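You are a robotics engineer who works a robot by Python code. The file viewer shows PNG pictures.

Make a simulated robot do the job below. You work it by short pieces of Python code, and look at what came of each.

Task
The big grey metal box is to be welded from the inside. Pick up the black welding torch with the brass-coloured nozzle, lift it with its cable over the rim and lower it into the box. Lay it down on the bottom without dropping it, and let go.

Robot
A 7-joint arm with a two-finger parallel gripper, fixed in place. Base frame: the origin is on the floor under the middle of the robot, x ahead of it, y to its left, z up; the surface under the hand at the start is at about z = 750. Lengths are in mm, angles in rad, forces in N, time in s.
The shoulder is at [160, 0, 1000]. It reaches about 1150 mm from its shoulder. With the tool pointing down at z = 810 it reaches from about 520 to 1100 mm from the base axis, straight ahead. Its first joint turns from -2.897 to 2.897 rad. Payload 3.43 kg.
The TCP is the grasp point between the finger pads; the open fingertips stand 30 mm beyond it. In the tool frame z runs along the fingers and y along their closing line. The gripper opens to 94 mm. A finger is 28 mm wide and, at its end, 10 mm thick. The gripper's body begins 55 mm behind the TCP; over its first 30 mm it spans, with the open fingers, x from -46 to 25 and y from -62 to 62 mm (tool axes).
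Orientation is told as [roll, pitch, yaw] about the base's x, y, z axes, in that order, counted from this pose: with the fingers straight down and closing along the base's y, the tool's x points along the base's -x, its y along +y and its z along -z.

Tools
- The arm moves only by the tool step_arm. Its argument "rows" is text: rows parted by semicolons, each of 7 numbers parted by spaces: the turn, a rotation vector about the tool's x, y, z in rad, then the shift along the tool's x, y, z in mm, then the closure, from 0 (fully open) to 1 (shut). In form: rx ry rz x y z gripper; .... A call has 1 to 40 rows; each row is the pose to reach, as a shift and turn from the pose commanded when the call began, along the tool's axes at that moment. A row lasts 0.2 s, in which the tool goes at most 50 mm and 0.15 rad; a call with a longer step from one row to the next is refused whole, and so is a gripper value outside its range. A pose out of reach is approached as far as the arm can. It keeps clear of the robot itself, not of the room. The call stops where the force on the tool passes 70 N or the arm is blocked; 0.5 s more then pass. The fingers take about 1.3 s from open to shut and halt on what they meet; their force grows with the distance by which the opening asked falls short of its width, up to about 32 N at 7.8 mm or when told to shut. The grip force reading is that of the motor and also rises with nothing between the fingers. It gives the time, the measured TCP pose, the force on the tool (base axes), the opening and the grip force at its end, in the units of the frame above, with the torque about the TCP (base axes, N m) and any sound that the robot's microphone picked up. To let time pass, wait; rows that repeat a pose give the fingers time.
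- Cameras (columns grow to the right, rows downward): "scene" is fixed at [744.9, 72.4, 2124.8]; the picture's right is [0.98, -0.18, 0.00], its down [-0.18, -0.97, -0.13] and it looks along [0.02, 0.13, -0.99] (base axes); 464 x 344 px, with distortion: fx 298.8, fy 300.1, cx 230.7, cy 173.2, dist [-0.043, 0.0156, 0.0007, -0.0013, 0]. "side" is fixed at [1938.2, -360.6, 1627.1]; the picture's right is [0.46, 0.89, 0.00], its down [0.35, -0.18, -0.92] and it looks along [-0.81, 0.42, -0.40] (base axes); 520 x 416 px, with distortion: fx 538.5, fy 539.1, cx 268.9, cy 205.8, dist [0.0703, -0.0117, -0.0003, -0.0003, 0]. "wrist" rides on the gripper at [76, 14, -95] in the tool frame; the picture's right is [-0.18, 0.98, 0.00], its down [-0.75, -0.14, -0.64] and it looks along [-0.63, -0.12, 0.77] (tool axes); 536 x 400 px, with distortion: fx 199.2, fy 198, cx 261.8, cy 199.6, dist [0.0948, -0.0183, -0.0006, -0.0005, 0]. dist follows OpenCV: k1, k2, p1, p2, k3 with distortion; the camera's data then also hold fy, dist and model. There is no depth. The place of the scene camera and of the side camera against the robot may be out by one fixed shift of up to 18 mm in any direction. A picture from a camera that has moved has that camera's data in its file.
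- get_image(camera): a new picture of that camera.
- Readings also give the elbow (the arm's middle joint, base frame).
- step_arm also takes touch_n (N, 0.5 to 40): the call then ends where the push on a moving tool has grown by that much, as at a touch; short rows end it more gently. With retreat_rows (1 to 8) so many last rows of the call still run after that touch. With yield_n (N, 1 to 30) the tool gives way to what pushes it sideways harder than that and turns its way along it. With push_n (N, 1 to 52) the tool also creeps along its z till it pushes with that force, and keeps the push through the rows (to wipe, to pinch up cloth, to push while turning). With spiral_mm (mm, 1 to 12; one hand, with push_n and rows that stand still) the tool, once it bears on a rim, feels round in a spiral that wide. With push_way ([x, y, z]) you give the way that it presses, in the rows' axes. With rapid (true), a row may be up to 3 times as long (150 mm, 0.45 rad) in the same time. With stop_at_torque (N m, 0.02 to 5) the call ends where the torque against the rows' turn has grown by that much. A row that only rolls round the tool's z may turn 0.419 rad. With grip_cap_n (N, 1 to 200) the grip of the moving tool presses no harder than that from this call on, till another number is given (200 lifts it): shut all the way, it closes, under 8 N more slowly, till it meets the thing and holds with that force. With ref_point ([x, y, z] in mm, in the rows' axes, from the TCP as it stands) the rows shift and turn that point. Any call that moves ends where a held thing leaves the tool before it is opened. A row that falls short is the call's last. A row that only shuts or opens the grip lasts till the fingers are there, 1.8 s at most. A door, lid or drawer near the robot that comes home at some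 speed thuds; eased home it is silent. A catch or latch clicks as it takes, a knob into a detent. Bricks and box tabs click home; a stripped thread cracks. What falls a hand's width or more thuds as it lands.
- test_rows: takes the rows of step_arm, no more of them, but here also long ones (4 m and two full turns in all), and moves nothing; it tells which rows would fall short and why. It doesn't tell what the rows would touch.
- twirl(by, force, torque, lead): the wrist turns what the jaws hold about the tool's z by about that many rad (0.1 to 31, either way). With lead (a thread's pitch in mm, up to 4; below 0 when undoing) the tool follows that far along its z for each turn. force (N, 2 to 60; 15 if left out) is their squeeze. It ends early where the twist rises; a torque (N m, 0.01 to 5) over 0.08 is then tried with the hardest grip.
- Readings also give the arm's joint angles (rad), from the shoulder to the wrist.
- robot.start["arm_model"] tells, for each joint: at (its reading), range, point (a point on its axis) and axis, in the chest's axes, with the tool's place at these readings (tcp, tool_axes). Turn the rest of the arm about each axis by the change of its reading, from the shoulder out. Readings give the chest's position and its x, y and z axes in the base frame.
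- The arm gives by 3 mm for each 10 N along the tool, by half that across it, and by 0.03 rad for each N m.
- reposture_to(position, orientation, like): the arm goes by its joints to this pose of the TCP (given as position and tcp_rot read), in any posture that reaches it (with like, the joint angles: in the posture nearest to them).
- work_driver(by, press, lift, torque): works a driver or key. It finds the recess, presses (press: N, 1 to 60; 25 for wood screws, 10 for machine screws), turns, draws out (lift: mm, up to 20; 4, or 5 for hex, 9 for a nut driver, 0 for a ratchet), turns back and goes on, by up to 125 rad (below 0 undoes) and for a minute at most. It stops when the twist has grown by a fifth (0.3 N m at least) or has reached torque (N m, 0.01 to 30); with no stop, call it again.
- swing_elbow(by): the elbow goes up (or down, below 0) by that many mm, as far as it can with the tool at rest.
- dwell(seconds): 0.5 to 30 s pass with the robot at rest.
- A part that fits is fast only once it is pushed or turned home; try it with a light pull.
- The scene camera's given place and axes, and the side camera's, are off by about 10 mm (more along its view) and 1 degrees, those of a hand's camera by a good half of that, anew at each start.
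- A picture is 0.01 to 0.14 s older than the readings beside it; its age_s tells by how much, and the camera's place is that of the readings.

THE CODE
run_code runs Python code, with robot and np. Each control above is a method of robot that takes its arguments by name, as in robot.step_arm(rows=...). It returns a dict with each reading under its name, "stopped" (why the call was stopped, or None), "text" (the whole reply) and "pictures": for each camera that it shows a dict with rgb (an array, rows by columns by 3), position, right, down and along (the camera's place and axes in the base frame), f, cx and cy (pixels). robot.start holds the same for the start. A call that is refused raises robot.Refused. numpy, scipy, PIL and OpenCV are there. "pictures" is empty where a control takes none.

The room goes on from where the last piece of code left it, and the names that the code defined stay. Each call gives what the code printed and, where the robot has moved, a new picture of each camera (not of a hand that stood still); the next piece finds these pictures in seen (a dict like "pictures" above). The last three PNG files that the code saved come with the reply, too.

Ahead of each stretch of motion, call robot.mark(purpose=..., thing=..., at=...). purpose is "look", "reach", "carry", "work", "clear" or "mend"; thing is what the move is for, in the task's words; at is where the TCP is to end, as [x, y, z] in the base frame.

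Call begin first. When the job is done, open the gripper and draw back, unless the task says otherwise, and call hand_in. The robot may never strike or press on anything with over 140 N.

Request:
begin()

```text
The code runs in /workdir/runs/start0.
t: 0.0
position: [456.4, 227.6, 1441.7]
tcp_rot: [0.0, -0.001, 0.0]
wrist_force: [1.0, -0.1, -0.2]
ft_torque: [0.01, 0.02, -0.02]
grip_width: 94.0
grasp_force: 0.0
joint angles: [-0.606, -0.175, 0.038, 1.496, 0.007, 1.82, 0.646]
elbow: [122.0, -24.1, 1497.4]
chest position: [160.2, 0.5, 998.9]
chest axes: [[1.0, 0.0, -0.0004], [0.0, 1.0, 0.0], [0.0004, 0.0, 1.0]]
at 0 s; pictures: scene, wrist, side
```

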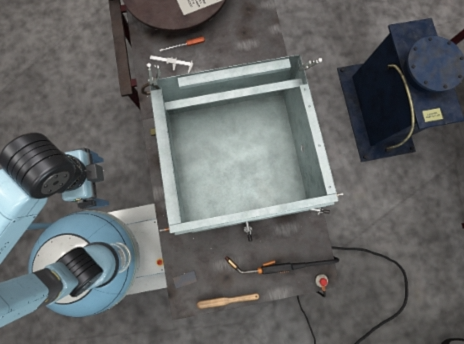

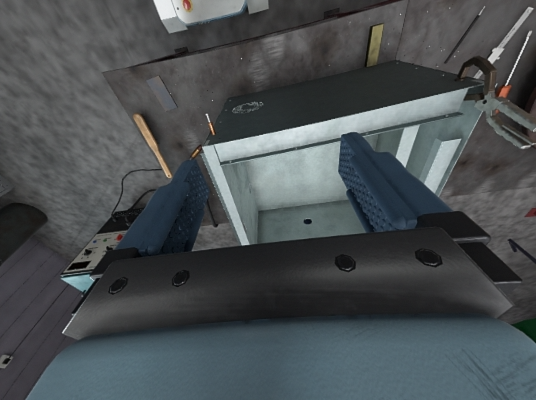

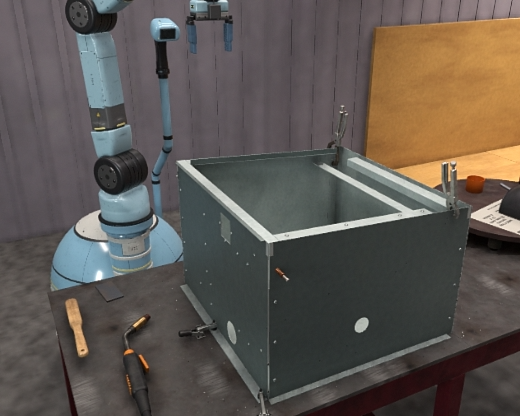

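```python
from PIL import Image
import cv2
print(robot.start.keys())
print(robot.start['arm_model'])
P=robot.start['pictures']
for k,v in P.items():
    print(k,{a:b for a,b in v.items() if a!='rgb'})
    im=Image.fromarray(v['rgb']); im.resize((im.width*3,im.height*3),Image.LANCZOS).save(k+'.png')
```

```text
dict_keys(['stopped', 'text', 't', 'position', 'tcp_rot', 'wrist_force', 'ft_torque', 'grip_width', 'grasp_force', 'joint angles', 'elbow', 'chest position', 'chest axes', 'pictures', 'arm_model'])
{'at': [-0.6065, -0.17401, 0.03787, 1.49487, 0.00681, 1.82055, 0.64525], 'range': [[-2.86234, 2.86234], [-1.46608, 2.05949], [-2.56563, 2.56563], [0.03491, 2.56563], [-2.86234, 2.86234], [-2.00713, 2.00713], [-3.00197, 3.00197]], 'point': [[-0.3, 0.0, -158.5], [-0.4, 0.0, 1.5], [-21.7, -14.8, 148.7], [-37.7, -23.8, 499.6], [63.1, 52.4, 576.1], [295.6, 227.5, 650.5], [295.6, 227.5, 580.5]], 'axis': [[0.0004, 0.0, -1.0], [-0.57, 0.8217, -0.0002], [-0.1427, -0.0987, 0.9848], [-0.6001, 0.7999, -0.0067], [0.774, 0.5828, 0.2475], [-0.6015, 0.7989, -0.0002], [0.0004, 0.0001, -1.0]], 'slides': [False, False, False, False, False, False, False], 'tcp': [295.7, 227.5, 445.5], 'tool_axes': [[-1.0, 0.0, -0.0004], [0.0, 1.0, 0.0001], [0.0004, 0.0001, -1.0]]}
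scene {'position': array([ 744.9,   72.4, 2124.8]), 'right': array([ 0.9827, -0.1849,  0.    ]), 'down': array([-0.1833, -0.9739, -0.1339]), 'along': array([ 0.0248,  0.1316, -0.991 ]), 'f': 298.8, 'cx': 230.7, 'cy': 173.2, 'fy': 300.1, 'dist': array([-0.043 ,  0.0156,  0.0007, -0.0013,  0.    ]), 'model': 'radial', 'age_s': 0.052}
wrist {'position': array([ 381.2,  242.7, 1536.9]), 'right': array([1.847e-01, 9.828e-01, 1.000e-04]), 'down': array([ 0.7535, -0.1415,  0.642 ]), 'along': array([ 0.631 , -0.1186, -0.7667]), 'f': 199.2, 'cx': 261.8, 'cy': 199.6, 'fy': 198.0, 'dist': array([ 0.0948, -0.0183, -0.0006, -0.0005,  0.    ]), 'model': 'radial', 'age_s': 0.041}
side {'position': array([1938.2, -360.6, 1627.1]), 'right': array([0.4608, 0.8875, 0.    ]), 'down': array([ 0.3536, -0.1836, -0.9172]), 'along': array([-0.814 ,  0.4226, -0.3984]), 'f': 538.5, 'cx': 268.9, 'cy': 205.8, 'fy': 539.1, 'dist': array([ 0.0703, -0.0117, -0.0003, -0.0003,  0.    ]), 'model': 'radial', 'age_s': 0.059}
at 0 s; pictures: scene.png, wrist.png, side.png
```

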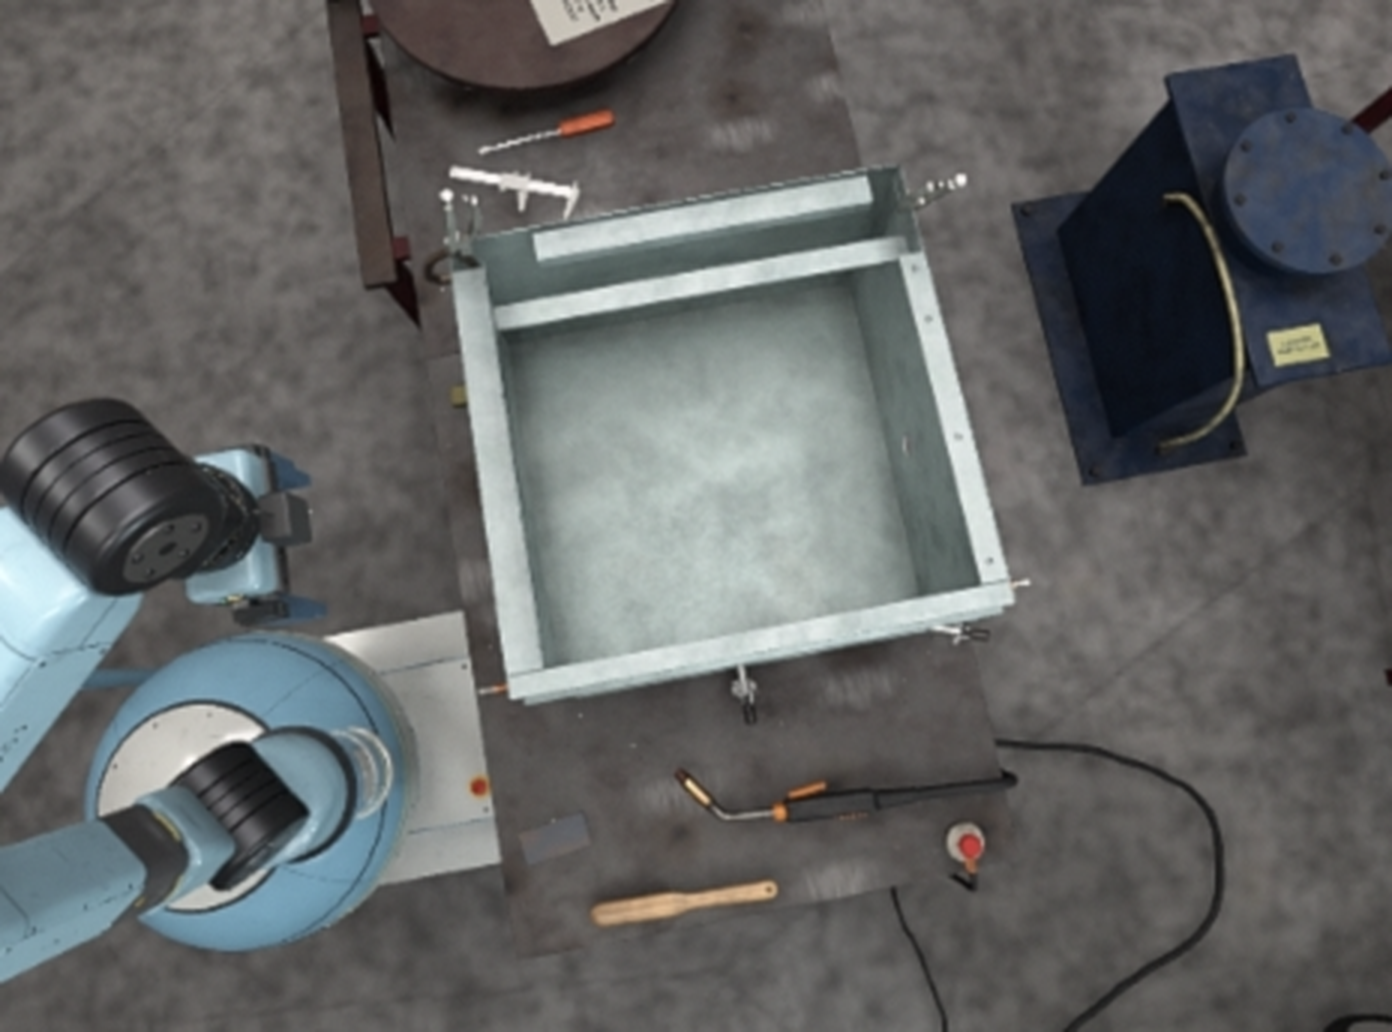

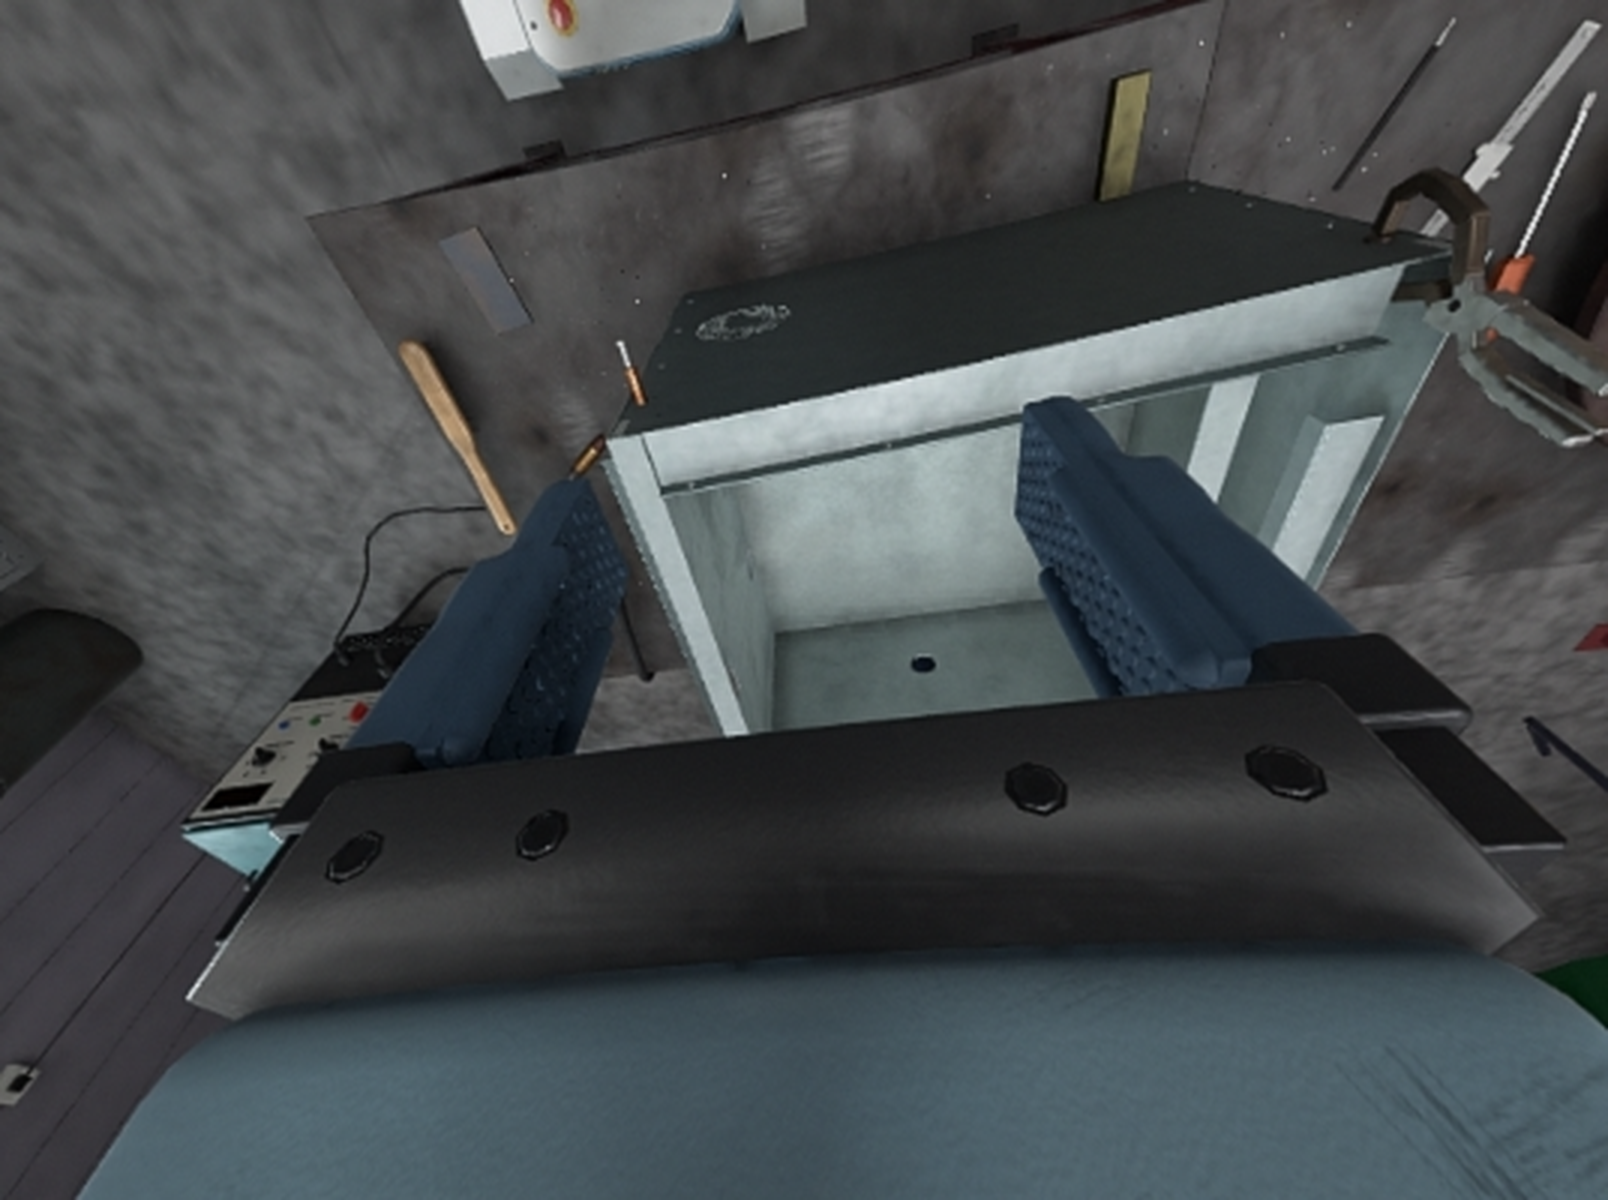

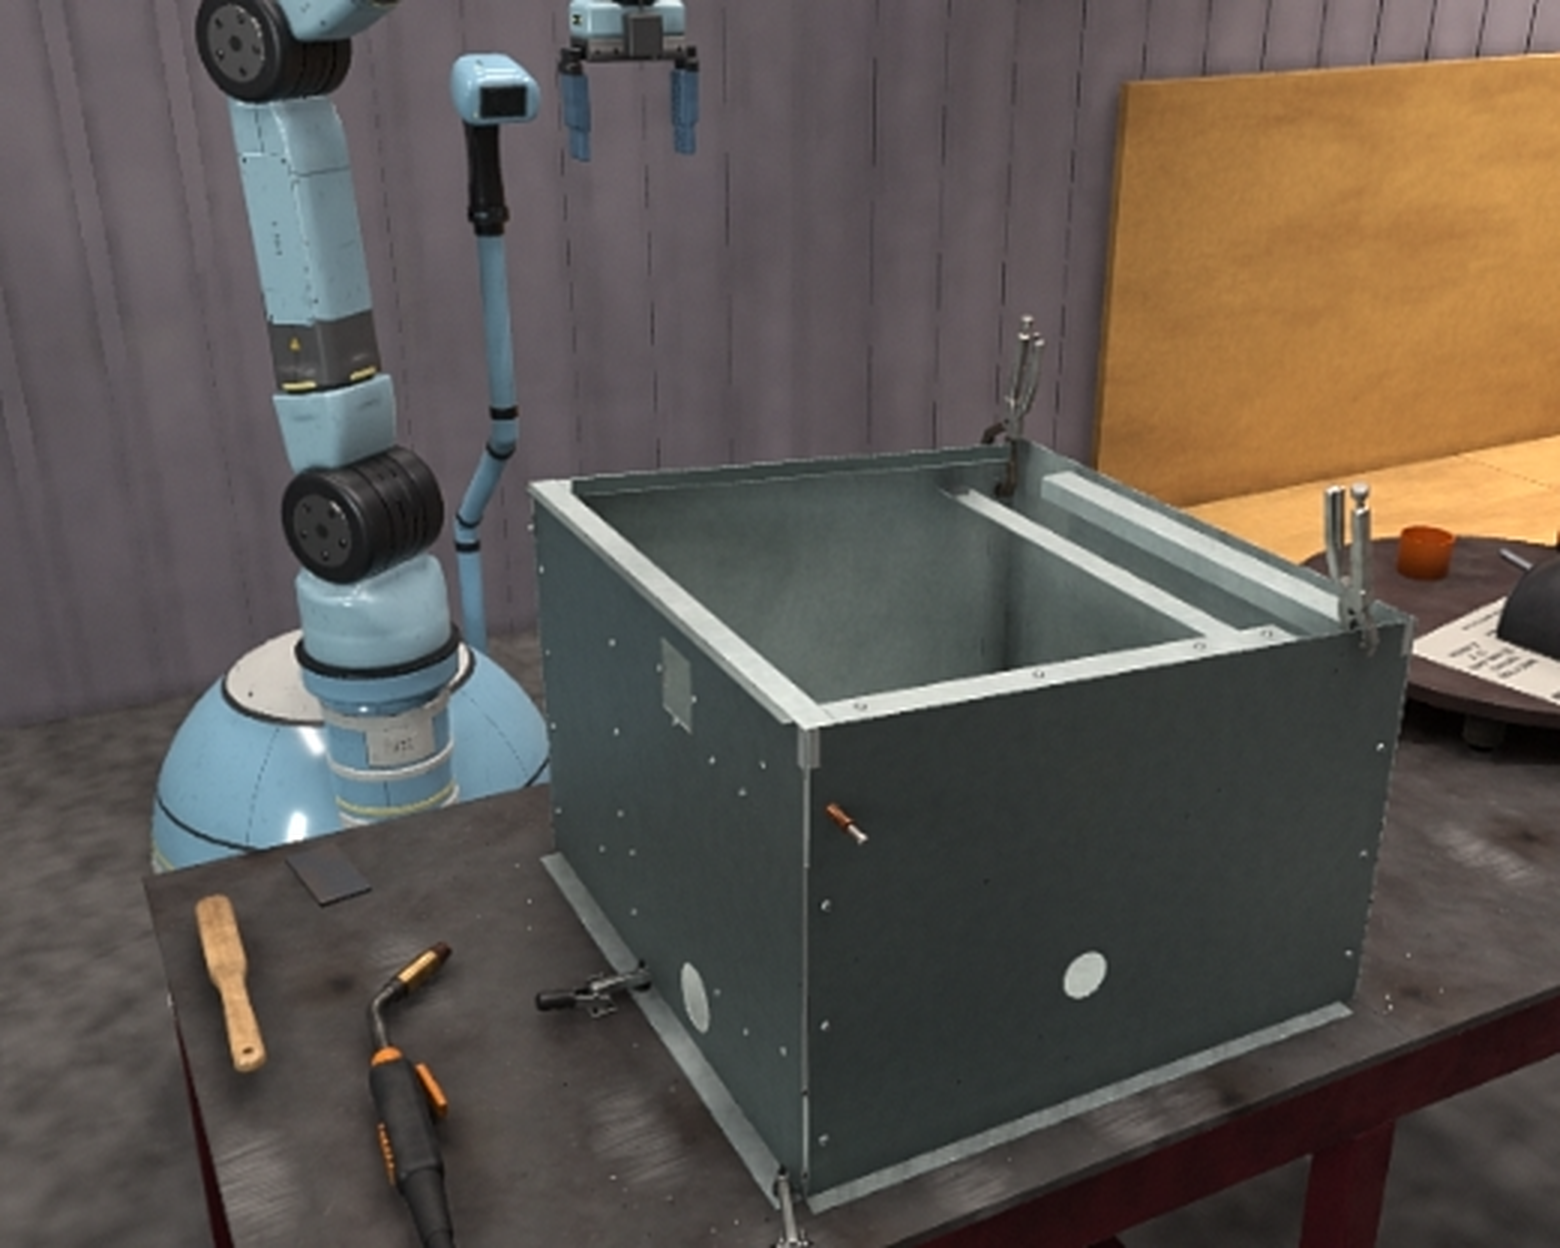

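```python
def K(c): return np.array([[c['f'],0,c['cx']],[0,c.get('fy',c['f']),c['cy']],[0,0,1.]])
def Rc(c): return np.array([c['right'],c['down'],c['along']])
def ray(c,u,v):
    p=cv2.undistortPoints(np.array([[[u,v]]],float),K(c),np.array(c['dist'],float))[0,0]
    d=Rc(c).T@np.array([p[0],p[1],1]); return np.array(c['position'],float),d/np.linalg.norm(d)
def onz(c,u,v,z):
    o,d=ray(c,u,v); return o+d*(z-o[2])/d[2]
def proj(c,X):
    X=np.atleast_2d(np.array(X,float)); Y=(X-c['position'])@Rc(c).T
    return cv2.projectPoints(Y,np.zeros(3),np.zeros(3),K(c),np.array(c['dist'],float))[0][:,0]
def tri(*obs):
    A=np.zeros((3,3));b=np.zeros(3);rs=[]
    for c,u,v in obs:
        o,d=ray(c,u,v);M=np.eye(3)-np.outer(d,d);A+=M;b+=M@o;rs.append((o,M))
    X=np.linalg.solve(A,b);return X.round(1),[round(float(np.linalg.norm(M@(X-o))),1) for o,M in rs]
def crop(c,box,s,name,grid=10):
    from PIL import ImageDraw
    im=Image.fromarray(c['rgb']).crop(box); im=im.resize((im.width*s,im.height*s),Image.BICUBIC)
    d=ImageDraw.Draw(im)
    for x in range((box[0]//grid+1)*grid,box[2],grid):
        X=(x-box[0]+.5)*s; d.line([(X,0),(X,8)],fill='yellow'); d.text((X-8,10),str(x),fill='yellow')
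    for y in range((box[1]//grid+1)*grid,box[3],grid):
        Y=(y-box[1]+.5)*s; d.line([(0,Y),(8,Y)],fill='yellow'); d.text((10,Y-5),str(y),fill='yellow')
    im.save(name)
S,D,W=P['scene'],P['side'],P['wrist']
f=lambda u,v:((u+.5)/3-.5,(v+.5)/3-.5)
pts={'nozzle tip':((680,772),(446,947)),'collar':((779,812),(385,1056)),'bend':((721,816),(374,1008)),'brush hole':((770,889),(248,1051)),
'rim near right':((508,680),(533,484)),'rim far right':((1010,597),(809,725)),'rim far left':((897,167),(1410,617)),'rim near left':((470,237),(1025,441)),
'table corner':((518,955),(145,877)),'trigger end':((824,786),(442,1108)),'trigger start':((792,796),(421,1066)),'plate':((590,845),(371,890))}
for k,(a,b) in pts.items(): print(k,tri((S,*f(*a)),(D,*f(*b))), onz(S,*f(*a),750).round(),onz(D,*f(*b),750).round())
crop(S,(210,215,370,315),9,'a.png')
crop(D,(90,290,260,416),8,'b.png')
```

```text
nozzle tip (array([695.3, -97. , 773.3]), [12.9, 12.9]) [ 690. -113.  750.] [668. -78. 750.]
collar (array([ 826.1, -181.2,  777. ]), [10.9, 10.9]) [ 825. -197.  750.] [ 796. -165.  750.]
bend (array([ 742.1, -172.2,  765. ]), [11.9, 11.9]) [ 739. -187.  750.] [ 728. -158.  750.]
brush hole (array([ 791.4, -279.2,  795.3]), [11.2, 11.2]) [ 790. -303.  750.] [ 736. -264.  750.]
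rim near right (array([ 540.8,   72.2, 1138.7]), [2.8, 2.8]) [459.  68. 750.] [-569.  421.  750.]
rim far right (array([1101.1,   64.2, 1142.1]), [9.7, 9.7]) [1237.   49.  750.] [427. 425. 750.]
rim far left (array([1103. ,  598.4, 1108.9]), [11.5, 11.5]) [1219.  769.  750.] [ 518. 1295.  750.]
rim near left (array([ 573.8,  599.9, 1111.6]), [7.6, 7.6]) [509. 778. 750.] [-389. 1293.  750.]
table corner (array([ 413.4, -314.6,  754.8]), [10.0, 10.0]) [ 409. -326.  750.] [ 413. -305.  750.]
trigger end (array([ 899.5, -157.3,  769.7]), [12.5, 12.5]) [ 898. -173.  750.] [ 882. -141.  750.]
trigger start (array([ 850. , -160.7,  776.1]), [13.0, 13.0]) [ 848. -178.  750.] [ 823. -142.  750.]
plate (array([ 555.3, -153. ,  773.8]), [35.1, 35.1]) [ 540. -192.  750.] [ 540. -116.  750.]
at 0 s; pictures: a.png, b.png
```

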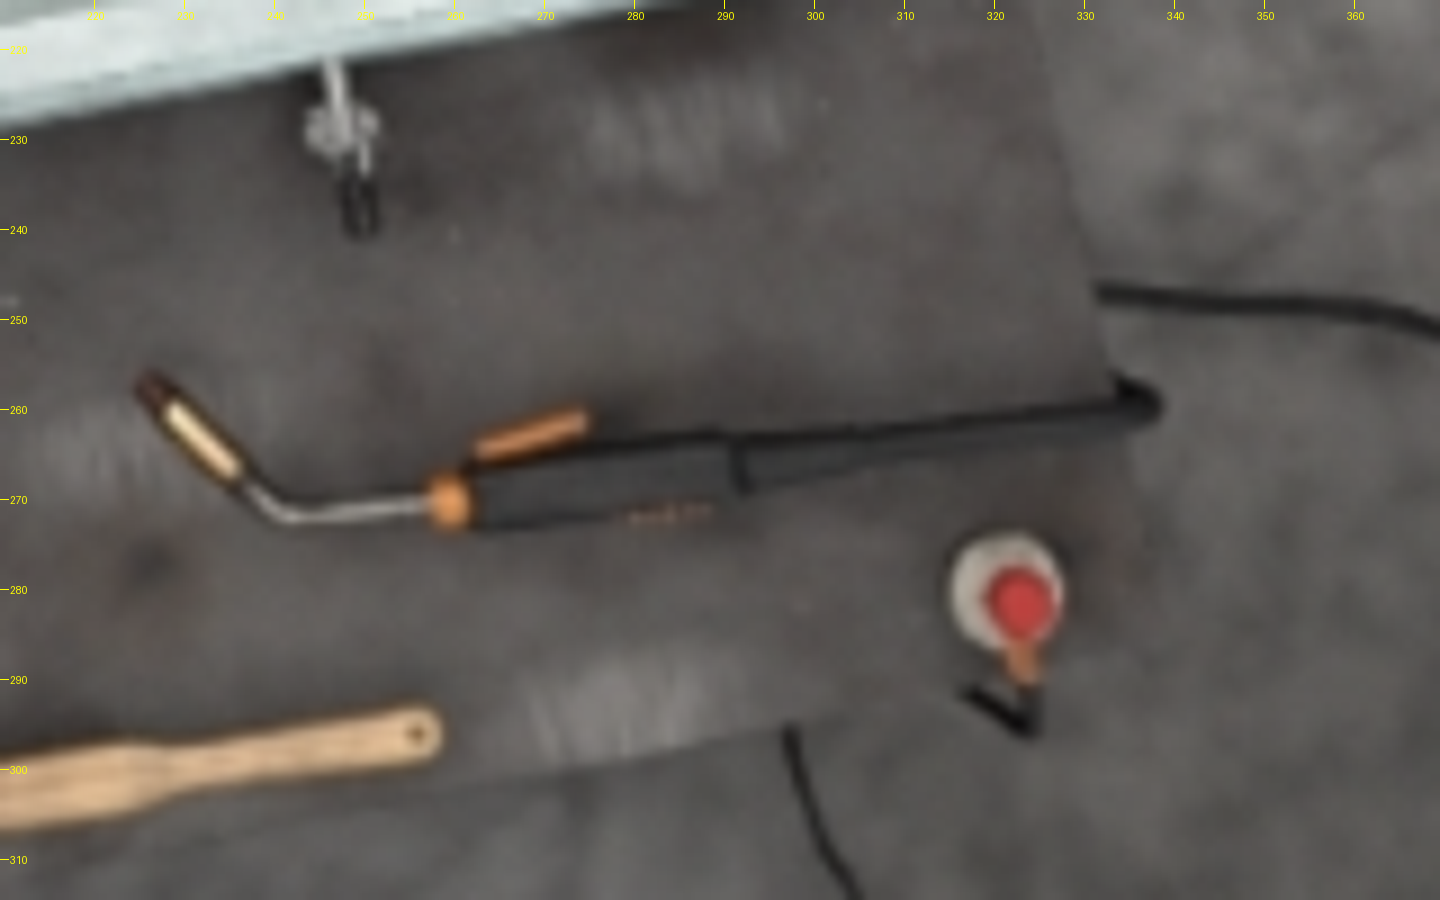

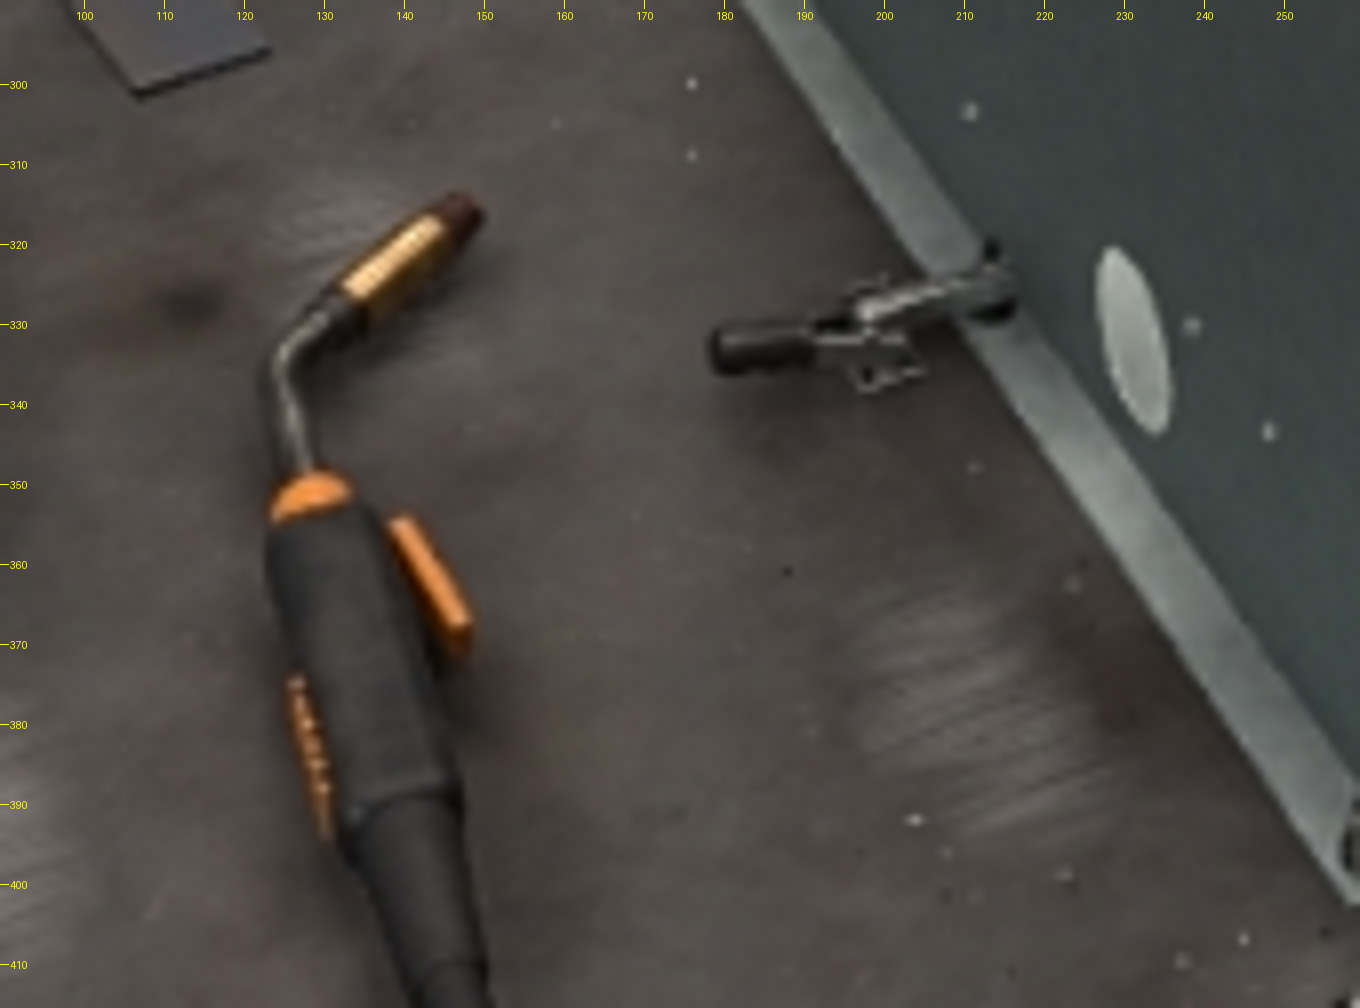

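```python
crop(S,(60,40,350,330),5,'a.png')
crop(W,(90,0,330,240),6,'b.png')
crop(D,(150,0,500,280),4,'c.png',20)
```

```text
at 0 s; pictures: a.png, b.png, c.png
```

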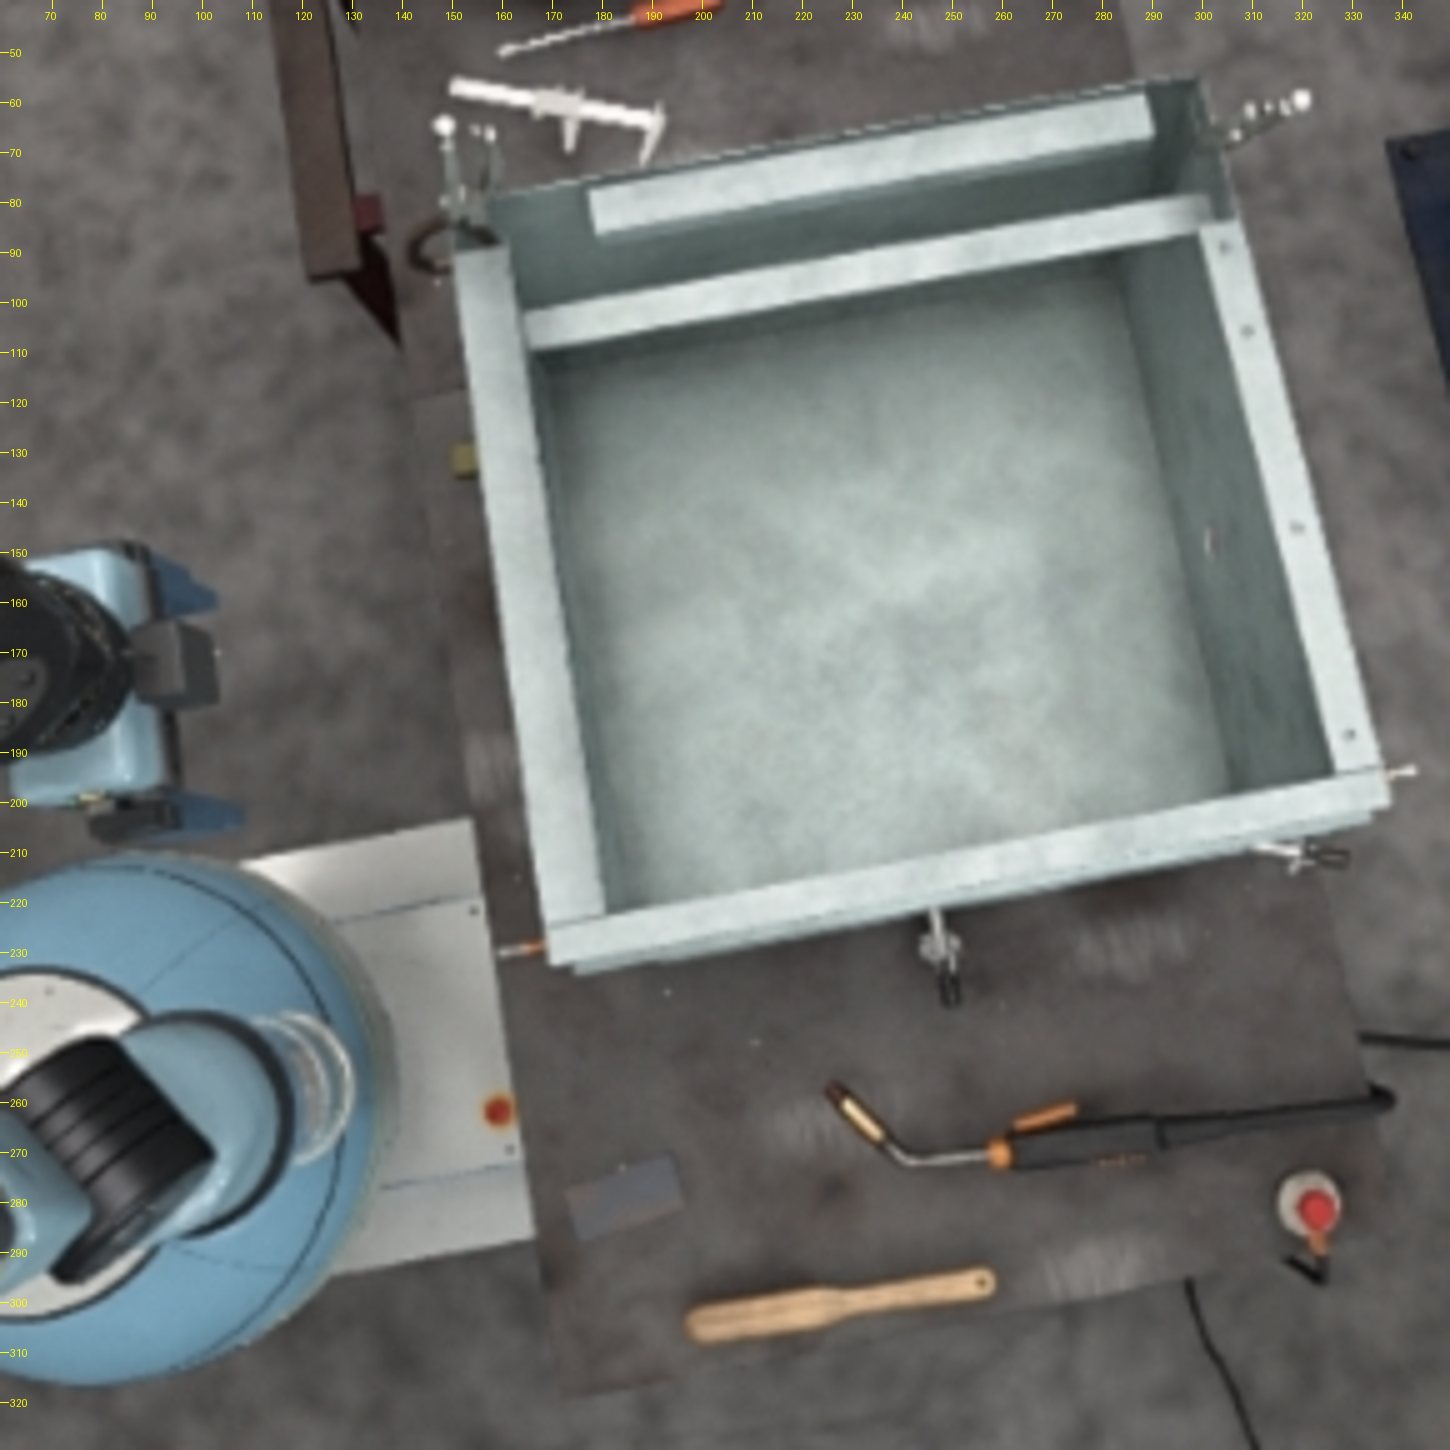

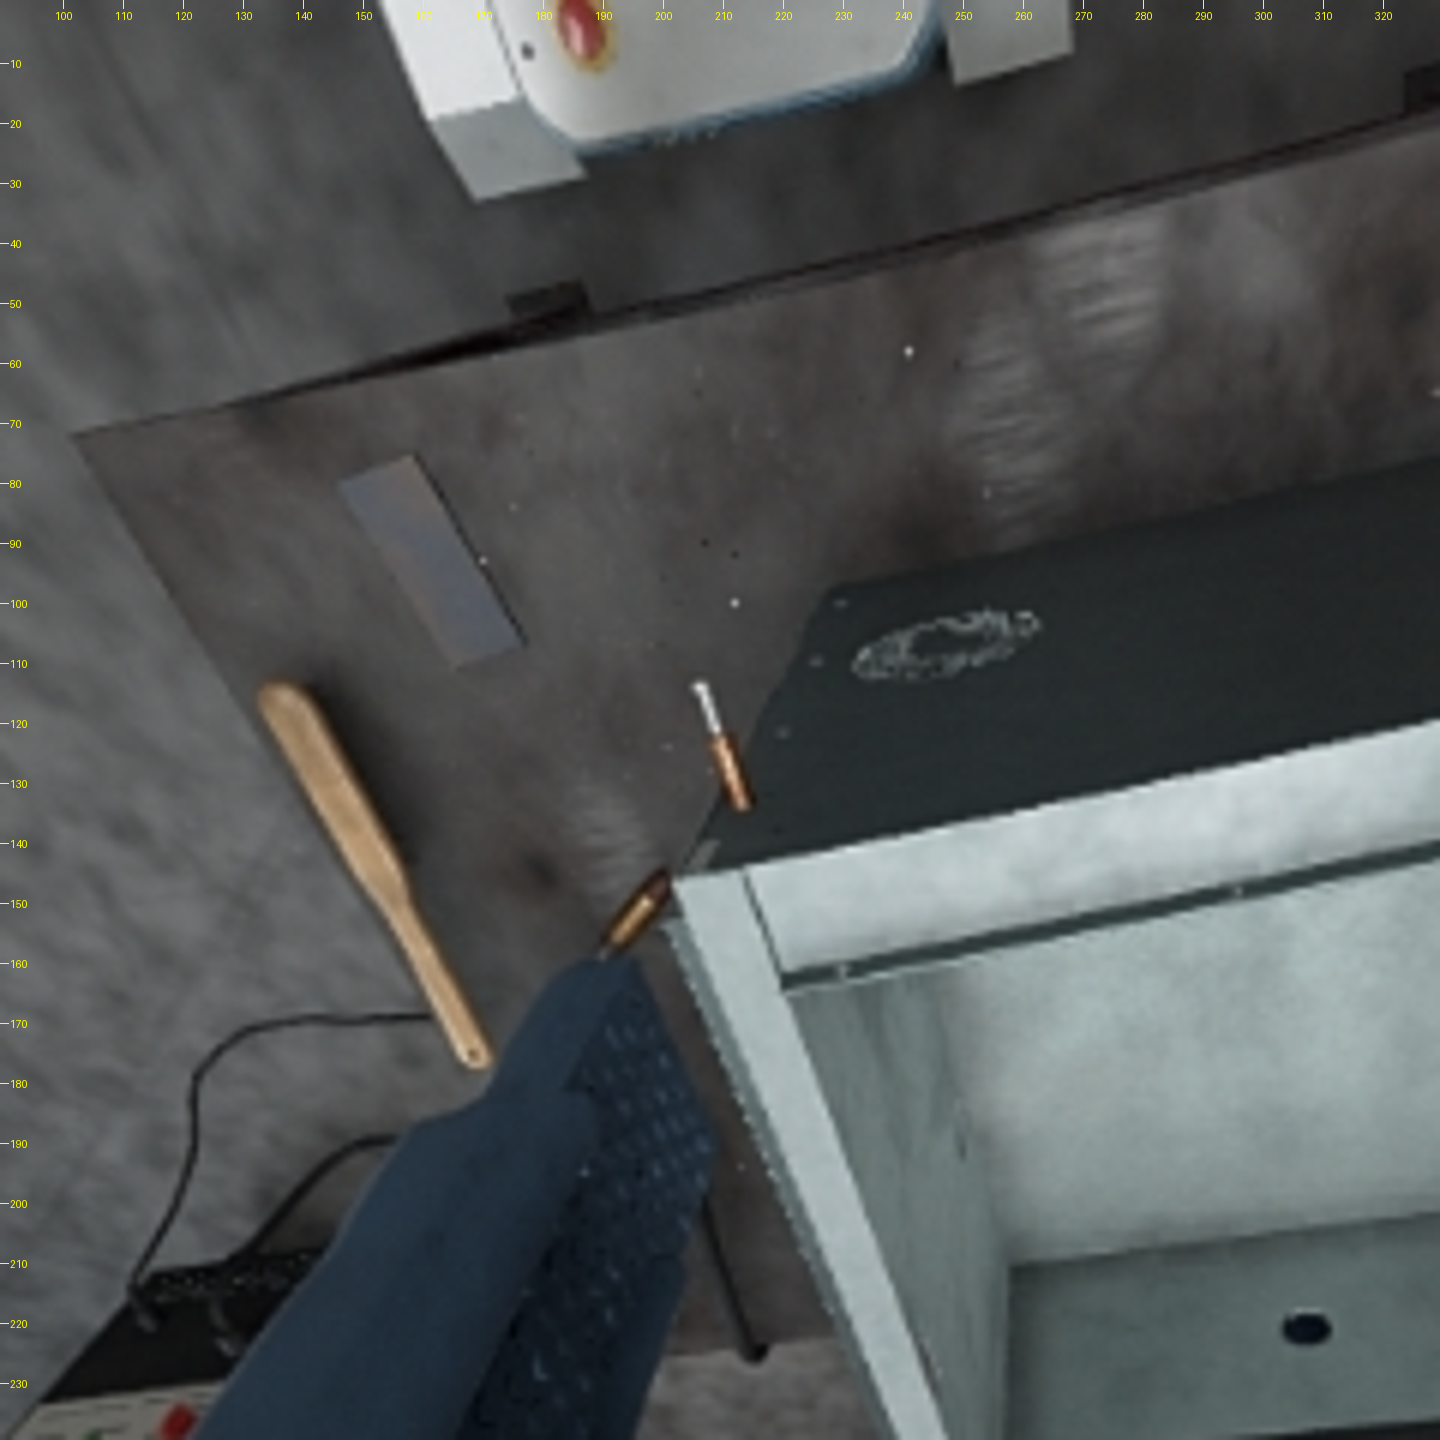

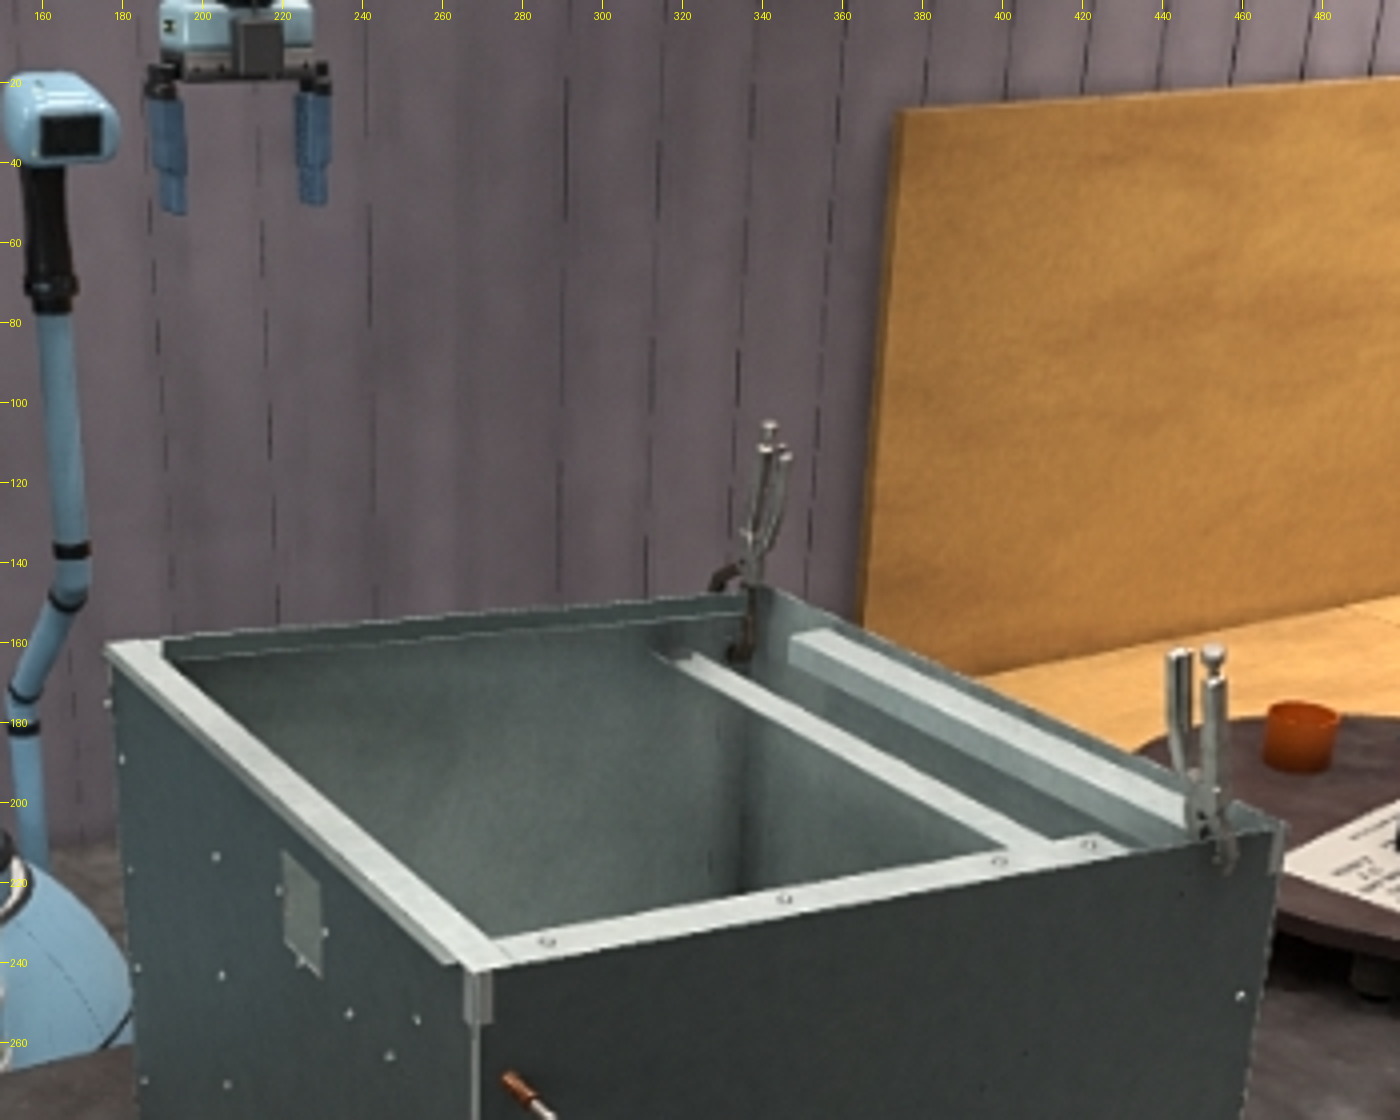

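```python
from scipy.optimize import least_squares
from scipy.spatial.transform import Rotation as Rot
s5=lambda X,Y:('S',X/5+59.5,Y/5+39.5); d4=lambda X,Y:('D',X/4+149.5,Y/4-.5); w6=lambda X,Y:('W',X/6+89.5,Y/6-.5); d3=lambda X,Y:('D',X/3-.5,Y/3-.5)
obs={'rimNR':[s5(550,966),d4(104,644),w6(672,880)],'rimFR':[s5(1391,804),d4(477,971)],'r1':[s5(1350,735),d4(547,942)],'r2':[s5(1298,528),d4(785,899)],
'r3':[s5(1247,331),d4(1000,861)],'r4':[s5(1225,247),d4(1090,845)],'rimFL':[s5(1198,77),d4(1284,824)],'knobN':[s5(444,125),d4(770,428)],'knobF':[s5(1302,99),d4(1213,655)],
'clecoN':[s5(501,952),w6(700,685)],'clecoF':[s5(1416,770),d3(864,839)],'brush':[s5(982,1283),d3(248,1051),w6(472,1055)],
'sp1':[s5(667,992),('D',176,300),w6(735,603)],'sp2':[s5(755,1042),('D',176,309),w6(668,747)],
'pl1':[s5(671,1156),('D',123.5,295.5),w6(527,645)],'pl2':[s5(684,1206),('D',106.5,301),w6(457,670)],'pl3':[s5(579,1240),w6(338,483),d3(286,859)],
'tc':[s5(563,1397),d3(145,877),w6(70,436)],'tip':[s5(831,1085),('D',148,315),w6(665,875)],'hole':[s5(1210,541),d3(1084,975),w6(1307,1329)],
'fL':[s5(218,602),d4(313,204)],'fR':[s5(245,817),d4(174,212)]}
known={'fL':[456.4,227.6+52,1411.7],'fR':[456.4,227.6-52,1411.7]}
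ontable=['sp1','sp2','tc']
cams={'S':S,'D':D,'W':W}
def adj(c,p):
    c=dict(c);R0=Rc(c);R=Rot.from_rotvec(p[:3]).as_matrix()@R0
    c['right'],c['down'],c['along']=R;c['position']=np.array(c['position'])+R0.T@p[3:];return c
def BA():
    names=list(obs);X0=np.array([tri(*[(cams[c],u,v) for c,u,v in obs[n]])[0] for n in names])
    ix={'S':0,'D':1,'W':2}
    def res(x):
        pp=x[:18].reshape(3,6);X=x[18:].reshape(-1,3);cc={k:adj(c,pp[ix[k[0]]]) for k,c in cams.items()};r=[]
        for n,Xi in zip(names,X):
            for c,u,v in obs[n]: r+=list((proj(cc[c],Xi)[0]-[u,v])/.6)
            if n in known: r+=list((Xi-known[n])/[5,2.5,2.5])
            if n in ontable: r.append((Xi[2]-750)/4)
        for i,(a,b) in enumerate([(.015,12),(.015,12),(.008,4)]): r+=list(pp[i,:3]/a)+list(pp[i,3:]/b)
        return np.array(r)
    o=least_squares(res,np.r_[np.zeros(18),X0.ravel()],loss='soft_l1',x_scale='jac')
    pp=o.x[:18].reshape(3,6);print(o.cost,pp.round(3))
    return pp,dict(zip(names,o.x[18:].reshape(-1,3)))
np.set_printoptions(suppress=True,linewidth=150)
pp,XX=BA()
for k,v in XX.items(): print(k,v.round(1))
S2,D2,W2=[adj(c,p) for c,p in zip((S,D,W),pp)]
for k,(u,v) in {'collar':(259.5,270.3),'hend':(291.5,266),'trig':(274.8,261),'relief':(310,263),'edge':(335,260),'bend':(241.5,271.8),'can':(321.3,280.3)}.items(): print(k,onz(S2,u,v,768).round())
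for k,(u,v) in {'collar':(128.5,352.5),'hend':(139.5,394),'trig':(147.5,369),'relief':(145.5,413),'bend':(125,337)}.items(): print(k,onz(D2,u,v,768).round())
for k,(u,v) in {'inNR':(606,914),'inFR':(1335,771),'inFL':(1200,228),'inNL':(508,246),'outNL':(454,250),'barN':(530,351),'barF':(1200,228)}.items(): print(k,onz(S2,*s5(u,v)[1:],XX['r1'][2]).round())
for u,v in [(333,247),(365,249),(395,263),(406,290),(398,312),(357,343)]: print(onz(S2,u,v,8).round())
```

```text
75.78078384941365 [[ -0.017   0.001  -0.001 -10.302 -10.512  14.136]
 [ -0.001  -0.003   0.002  -1.857  -7.466  36.38 ]
 [  0.      0.002   0.001  -3.556  -1.285  -1.051]]
rimNR [ 536.7   81.1 1142.6]
rimFR [1089.3   81.3 1143.9]
r1 [1073.6  129.  1141.6]
r2 [1074.2  271.8 1134.6]
r3 [1074.4  415.8 1126.8]
r4 [1074.6  480.3 1123.5]
rimFL [1088.5  615.3 1115. ]
knobN [ 570.3  602.5 1244.4]
knobF [1105.3  520.9 1239.6]
clecoN [ 492.6   96.  1084.5]
clecoF [1134.2   99.  1081.5]
brush [ 779.4 -249.6  796.7]
sp1 [548.2  35.1 713.3]
sp2 [619.3 -20.5 741.2]
pl1 [536.  -99.3 761.3]
pl2 [ 541.7 -147.   761. ]
pl3 [ 445.  -159.5  761. ]
tc [ 406.5 -285.5  755.7]
tip [681.8 -68.4 774.5]
hole [1088.3  322.5  875.5]
fL [ 460.4  279.7 1412.7]
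fR [ 460.7  175.8 1412.9]
collar [ 818. -153.  768.]
hend [ 959. -162.  768.]
trig [ 891. -128.  768.]
relief [1041. -165.  768.]
edge [1152. -174.  768.]
bend [ 739. -145.  768.]
can [1074. -246.  768.]
collar [ 802. -151.  768.]
hend [ 952. -164.  768.]
trig [ 882. -126.  768.]
relief [1012. -167.  768.]
bend [ 738. -144.  768.]
inNR [ 576.  106. 1142.]
inFR [1058.  108. 1142.]
inFL [1055.  490. 1142.]
inNL [ 582.  566. 1142.]
outNL [ 545.  570. 1142.]
barN [ 585.  488. 1142.]
barF [1055.  490. 1142.]
[1394. -234.    8.]
[1611. -290.    8.]
[1794. -423.    8.]
[1824. -611.    8.]
[1733. -738.    8.]
[1411. -874.    8.]
at 0 s; pictures: none, as the robot has not moved
```

```python
def report():
    ix={'S':0,'D':1,'W':2}
    for n in obs: print(n,XX[n].round(1),[(c,(proj(adj(cams[c],pp[ix[c[0]]]),XX[n])[0]-[u,v]).round(1).tolist()) for c,u,v in obs[n]])
report()
obs['sp1']=[s5(667,992),w6(735,603)]
obs['sp2']=[s5(755,1042),w6(668,747)]
pp,XX=BA();report()
S2,D2,W2=[adj(c,p) for c,p in zip((S,D,W),pp)]
for k,(u,v) in {'collar':(259.5,270.3),'hend':(291.5,266),'trig':(274.8,261),'relief':(310,263),'edge':(335,260),'bend':(241.5,271.8),'can':(321.3,280.3)}.items(): print(k,onz(S2,u,v,768).round())
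for k,(u,v) in {'collar':(128.5,352.5),'hend':(139.5,394),'trig':(147.5,369),'relief':(145.5,413),'bend':(125,337)}.items(): print(k,onz(D2,u,v,768).round())
```

```text
rimNR [ 536.7   81.1 1142.6] [('S', [0.3, -0.3]), ('D', [-0.0, -0.1]), ('W', [-0.2, -0.1])]
rimFR [1089.3   81.3 1143.9] [('S', [0.1, -0.4]), ('D', [-0.2, 0.0])]
r1 [1073.6  129.  1141.6] [('S', [0.0, -0.1]), ('D', [-0.0, 0.0])]
r2 [1074.2  271.8 1134.6] [('S', [0.0, -0.0]), ('D', [-0.0, 0.0])]
r3 [1074.4  415.8 1126.8] [('S', [-0.0, 0.1]), ('D', [0.0, -0.0])]
r4 [1074.6  480.3 1123.5] [('S', [-0.0, 0.0]), ('D', [0.0, -0.0])]
rimFL [1088.5  615.3 1115. ] [('S', [0.0, -0.1]), ('D', [-0.1, 0.0])]
knobN [ 570.3  602.5 1244.4] [('S', [-0.0, 0.0]), ('D', [0.0, -0.0])]
knobF [1105.3  520.9 1239.6] [('S', [-0.2, 0.5]), ('D', [0.3, -0.1])]
clecoN [ 492.6   96.  1084.5] [('S', [0.1, -0.3]), ('W', [-0.2, -0.0])]
clecoF [1134.2   99.  1081.5] [('S', [-0.0, 0.0]), ('D', [0.0, -0.0])]
brush [ 779.4 -249.6  796.7] [('S', [-0.1, 0.2]), ('D', [0.2, 0.1]), ('W', [-0.2, 0.1])]
sp1 [548.2  35.1 713.3] [('S', [-0.1, -0.1]), ('D', [-4.8, -0.4]), ('W', [4.7, 0.2])]
sp2 [619.3 -20.5 741.2] [('S', [-0.7, -0.2]), ('D', [-16.6, -0.2]), ('W', [7.2, 0.9])]
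pl1 [536.  -99.3 761.3] [('S', [0.2, -0.9]), ('D', [-0.0, 0.0]), ('W', [-0.4, -0.0])]
pl2 [ 541.7 -147.   761. ] [('S', [0.7, -0.0]), ('D', [0.4, -0.0]), ('W', [-0.6, -0.2])]
pl3 [ 445.  -159.5  761. ] [('S', [0.3, 0.3]), ('W', [-0.2, -0.1]), ('D', [0.5, 0.0])]
tc [ 406.5 -285.5  755.7] [('S', [-0.3, 0.2]), ('D', [-0.0, 0.2]), ('W', [0.2, -0.0])]
tip [681.8 -68.4 774.5] [('S', [-0.4, 0.2]), ('D', [-0.1, 0.1]), ('W', [0.4, 0.2])]
hole [1088.3  322.5  875.5] [('S', [0.4, 0.2]), ('D', [0.2, -0.2]), ('W', [-0.1, -0.8])]
fL [ 460.4  279.7 1412.7] [('S', [-0.2, 0.2]), ('D', [0.2, 0.2])]
fR [ 460.7  175.8 1412.9] [('S', [-0.1, 0.0]), ('D', [0.0, 0.2])]
28.0755245065696 [[ -0.013   0.002  -0.001  -5.747 -13.333   4.899]
 [  0.001  -0.004  -0.     -2.032  -3.338  17.072]
 [ -0.      0.004   0.003  -3.848  -1.527  -1.425]]
rimNR [ 537.3   78.2 1139.1] [('S', [0.4, -0.4]), ('D', [-0.1, -0.1]), ('W', [-0.1, -0.2])]
rimFR [1096.8   78.  1140.5] [('S', [0.1, -0.4]), ('D', [-0.2, 0.0])]
r1 [1080.9  126.4 1138. ] [('S', [0.0, -0.0]), ('D', [-0.0, 0.0])]
r2 [1081.6  271.  1130.4] [('S', [0.0, -0.0]), ('D', [-0.0, 0.0])]
r3 [1081.8  417.  1122. ] [('S', [-0.0, 0.0]), ('D', [0.0, -0.0])]
r4 [1082.1  482.4 1118.4] [('S', [0.0, -0.0]), ('D', [-0.0, 0.0])]
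rimFL [1096.2  619.2 1109.4] [('S', [0.1, -0.2]), ('D', [-0.1, 0.1])]
knobN [ 571.4  607.  1240.6] [('S', [0.0, -0.1]), ('D', [-0.0, 0.0])]
knobF [1113.2  523.8 1236.1] [('S', [-0.1, 0.4]), ('D', [0.2, -0.1])]
clecoN [ 492.5   93.2 1081.1] [('S', [0.1, -0.3]), ('W', [-0.2, -0.0])]
clecoF [1142.2   95.8 1077.1] [('S', [-0.0, 0.1]), ('D', [0.0, -0.0])]
brush [ 782.6 -257.7  789.6] [('S', [-0.1, 0.1]), ('D', [0.2, 0.1]), ('W', [-0.2, 0.1])]
sp1 [537.8  26.9 748.6] [('S', [-3.4, 1.6]), ('W', [0.7, 0.4])]
sp2 [610.5 -43.9 748.6] [('S', [-2.4, 4.4]), ('W', [1.0, 0.5])]
pl1 [ 536.3 -105.2  753.5] [('S', [0.3, -1.1]), ('D', [-0.1, -0.0]), ('W', [-0.3, -0.1])]
pl2 [ 542.2 -153.8  753.4] [('S', [0.9, -0.2]), ('D', [0.2, -0.0]), ('W', [-0.5, -0.3])]
pl3 [ 444.3 -166.5  753.5] [('S', [0.5, 0.1]), ('W', [-0.2, -0.2]), ('D', [0.3, -0.0])]
tc [ 405.6 -293.7  749.6] [('S', [-0.1, -0.1]), ('D', [-0.2, -0.1]), ('W', [0.1, 0.0])]
tip [683.8 -74.2 766.6] [('S', [-0.4, 0.1]), ('D', [-0.2, 0.0]), ('W', [0.4, 0.2])]
hole [1095.6  321.8  867.4] [('S', [0.4, 0.1]), ('D', [0.1, -0.1]), ('W', [-0.0, -0.6])]
fL [ 460.2  280.3 1412.2] [('S', [-0.1, 0.3]), ('D', [0.2, 0.1])]
fR [ 460.4  175.3 1412.6] [('S', [-0.1, -0.0]), ('D', [-0.0, 0.2])]
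collar [ 821. -160.  768.]
hend [ 963. -168.  768.]
trig [ 895. -134.  768.]
relief [1046. -172.  768.]
edge [1158. -180.  768.]
bend [ 742. -151.  768.]
can [1079. -253.  768.]
collar [ 816. -159.  768.]
hend [ 966. -173.  768.]
trig [ 896. -135.  768.]
relief [1027. -176.  768.]
bend [ 752. -152.  768.]
at 0 s; pictures: none, as the robot has not moved
```

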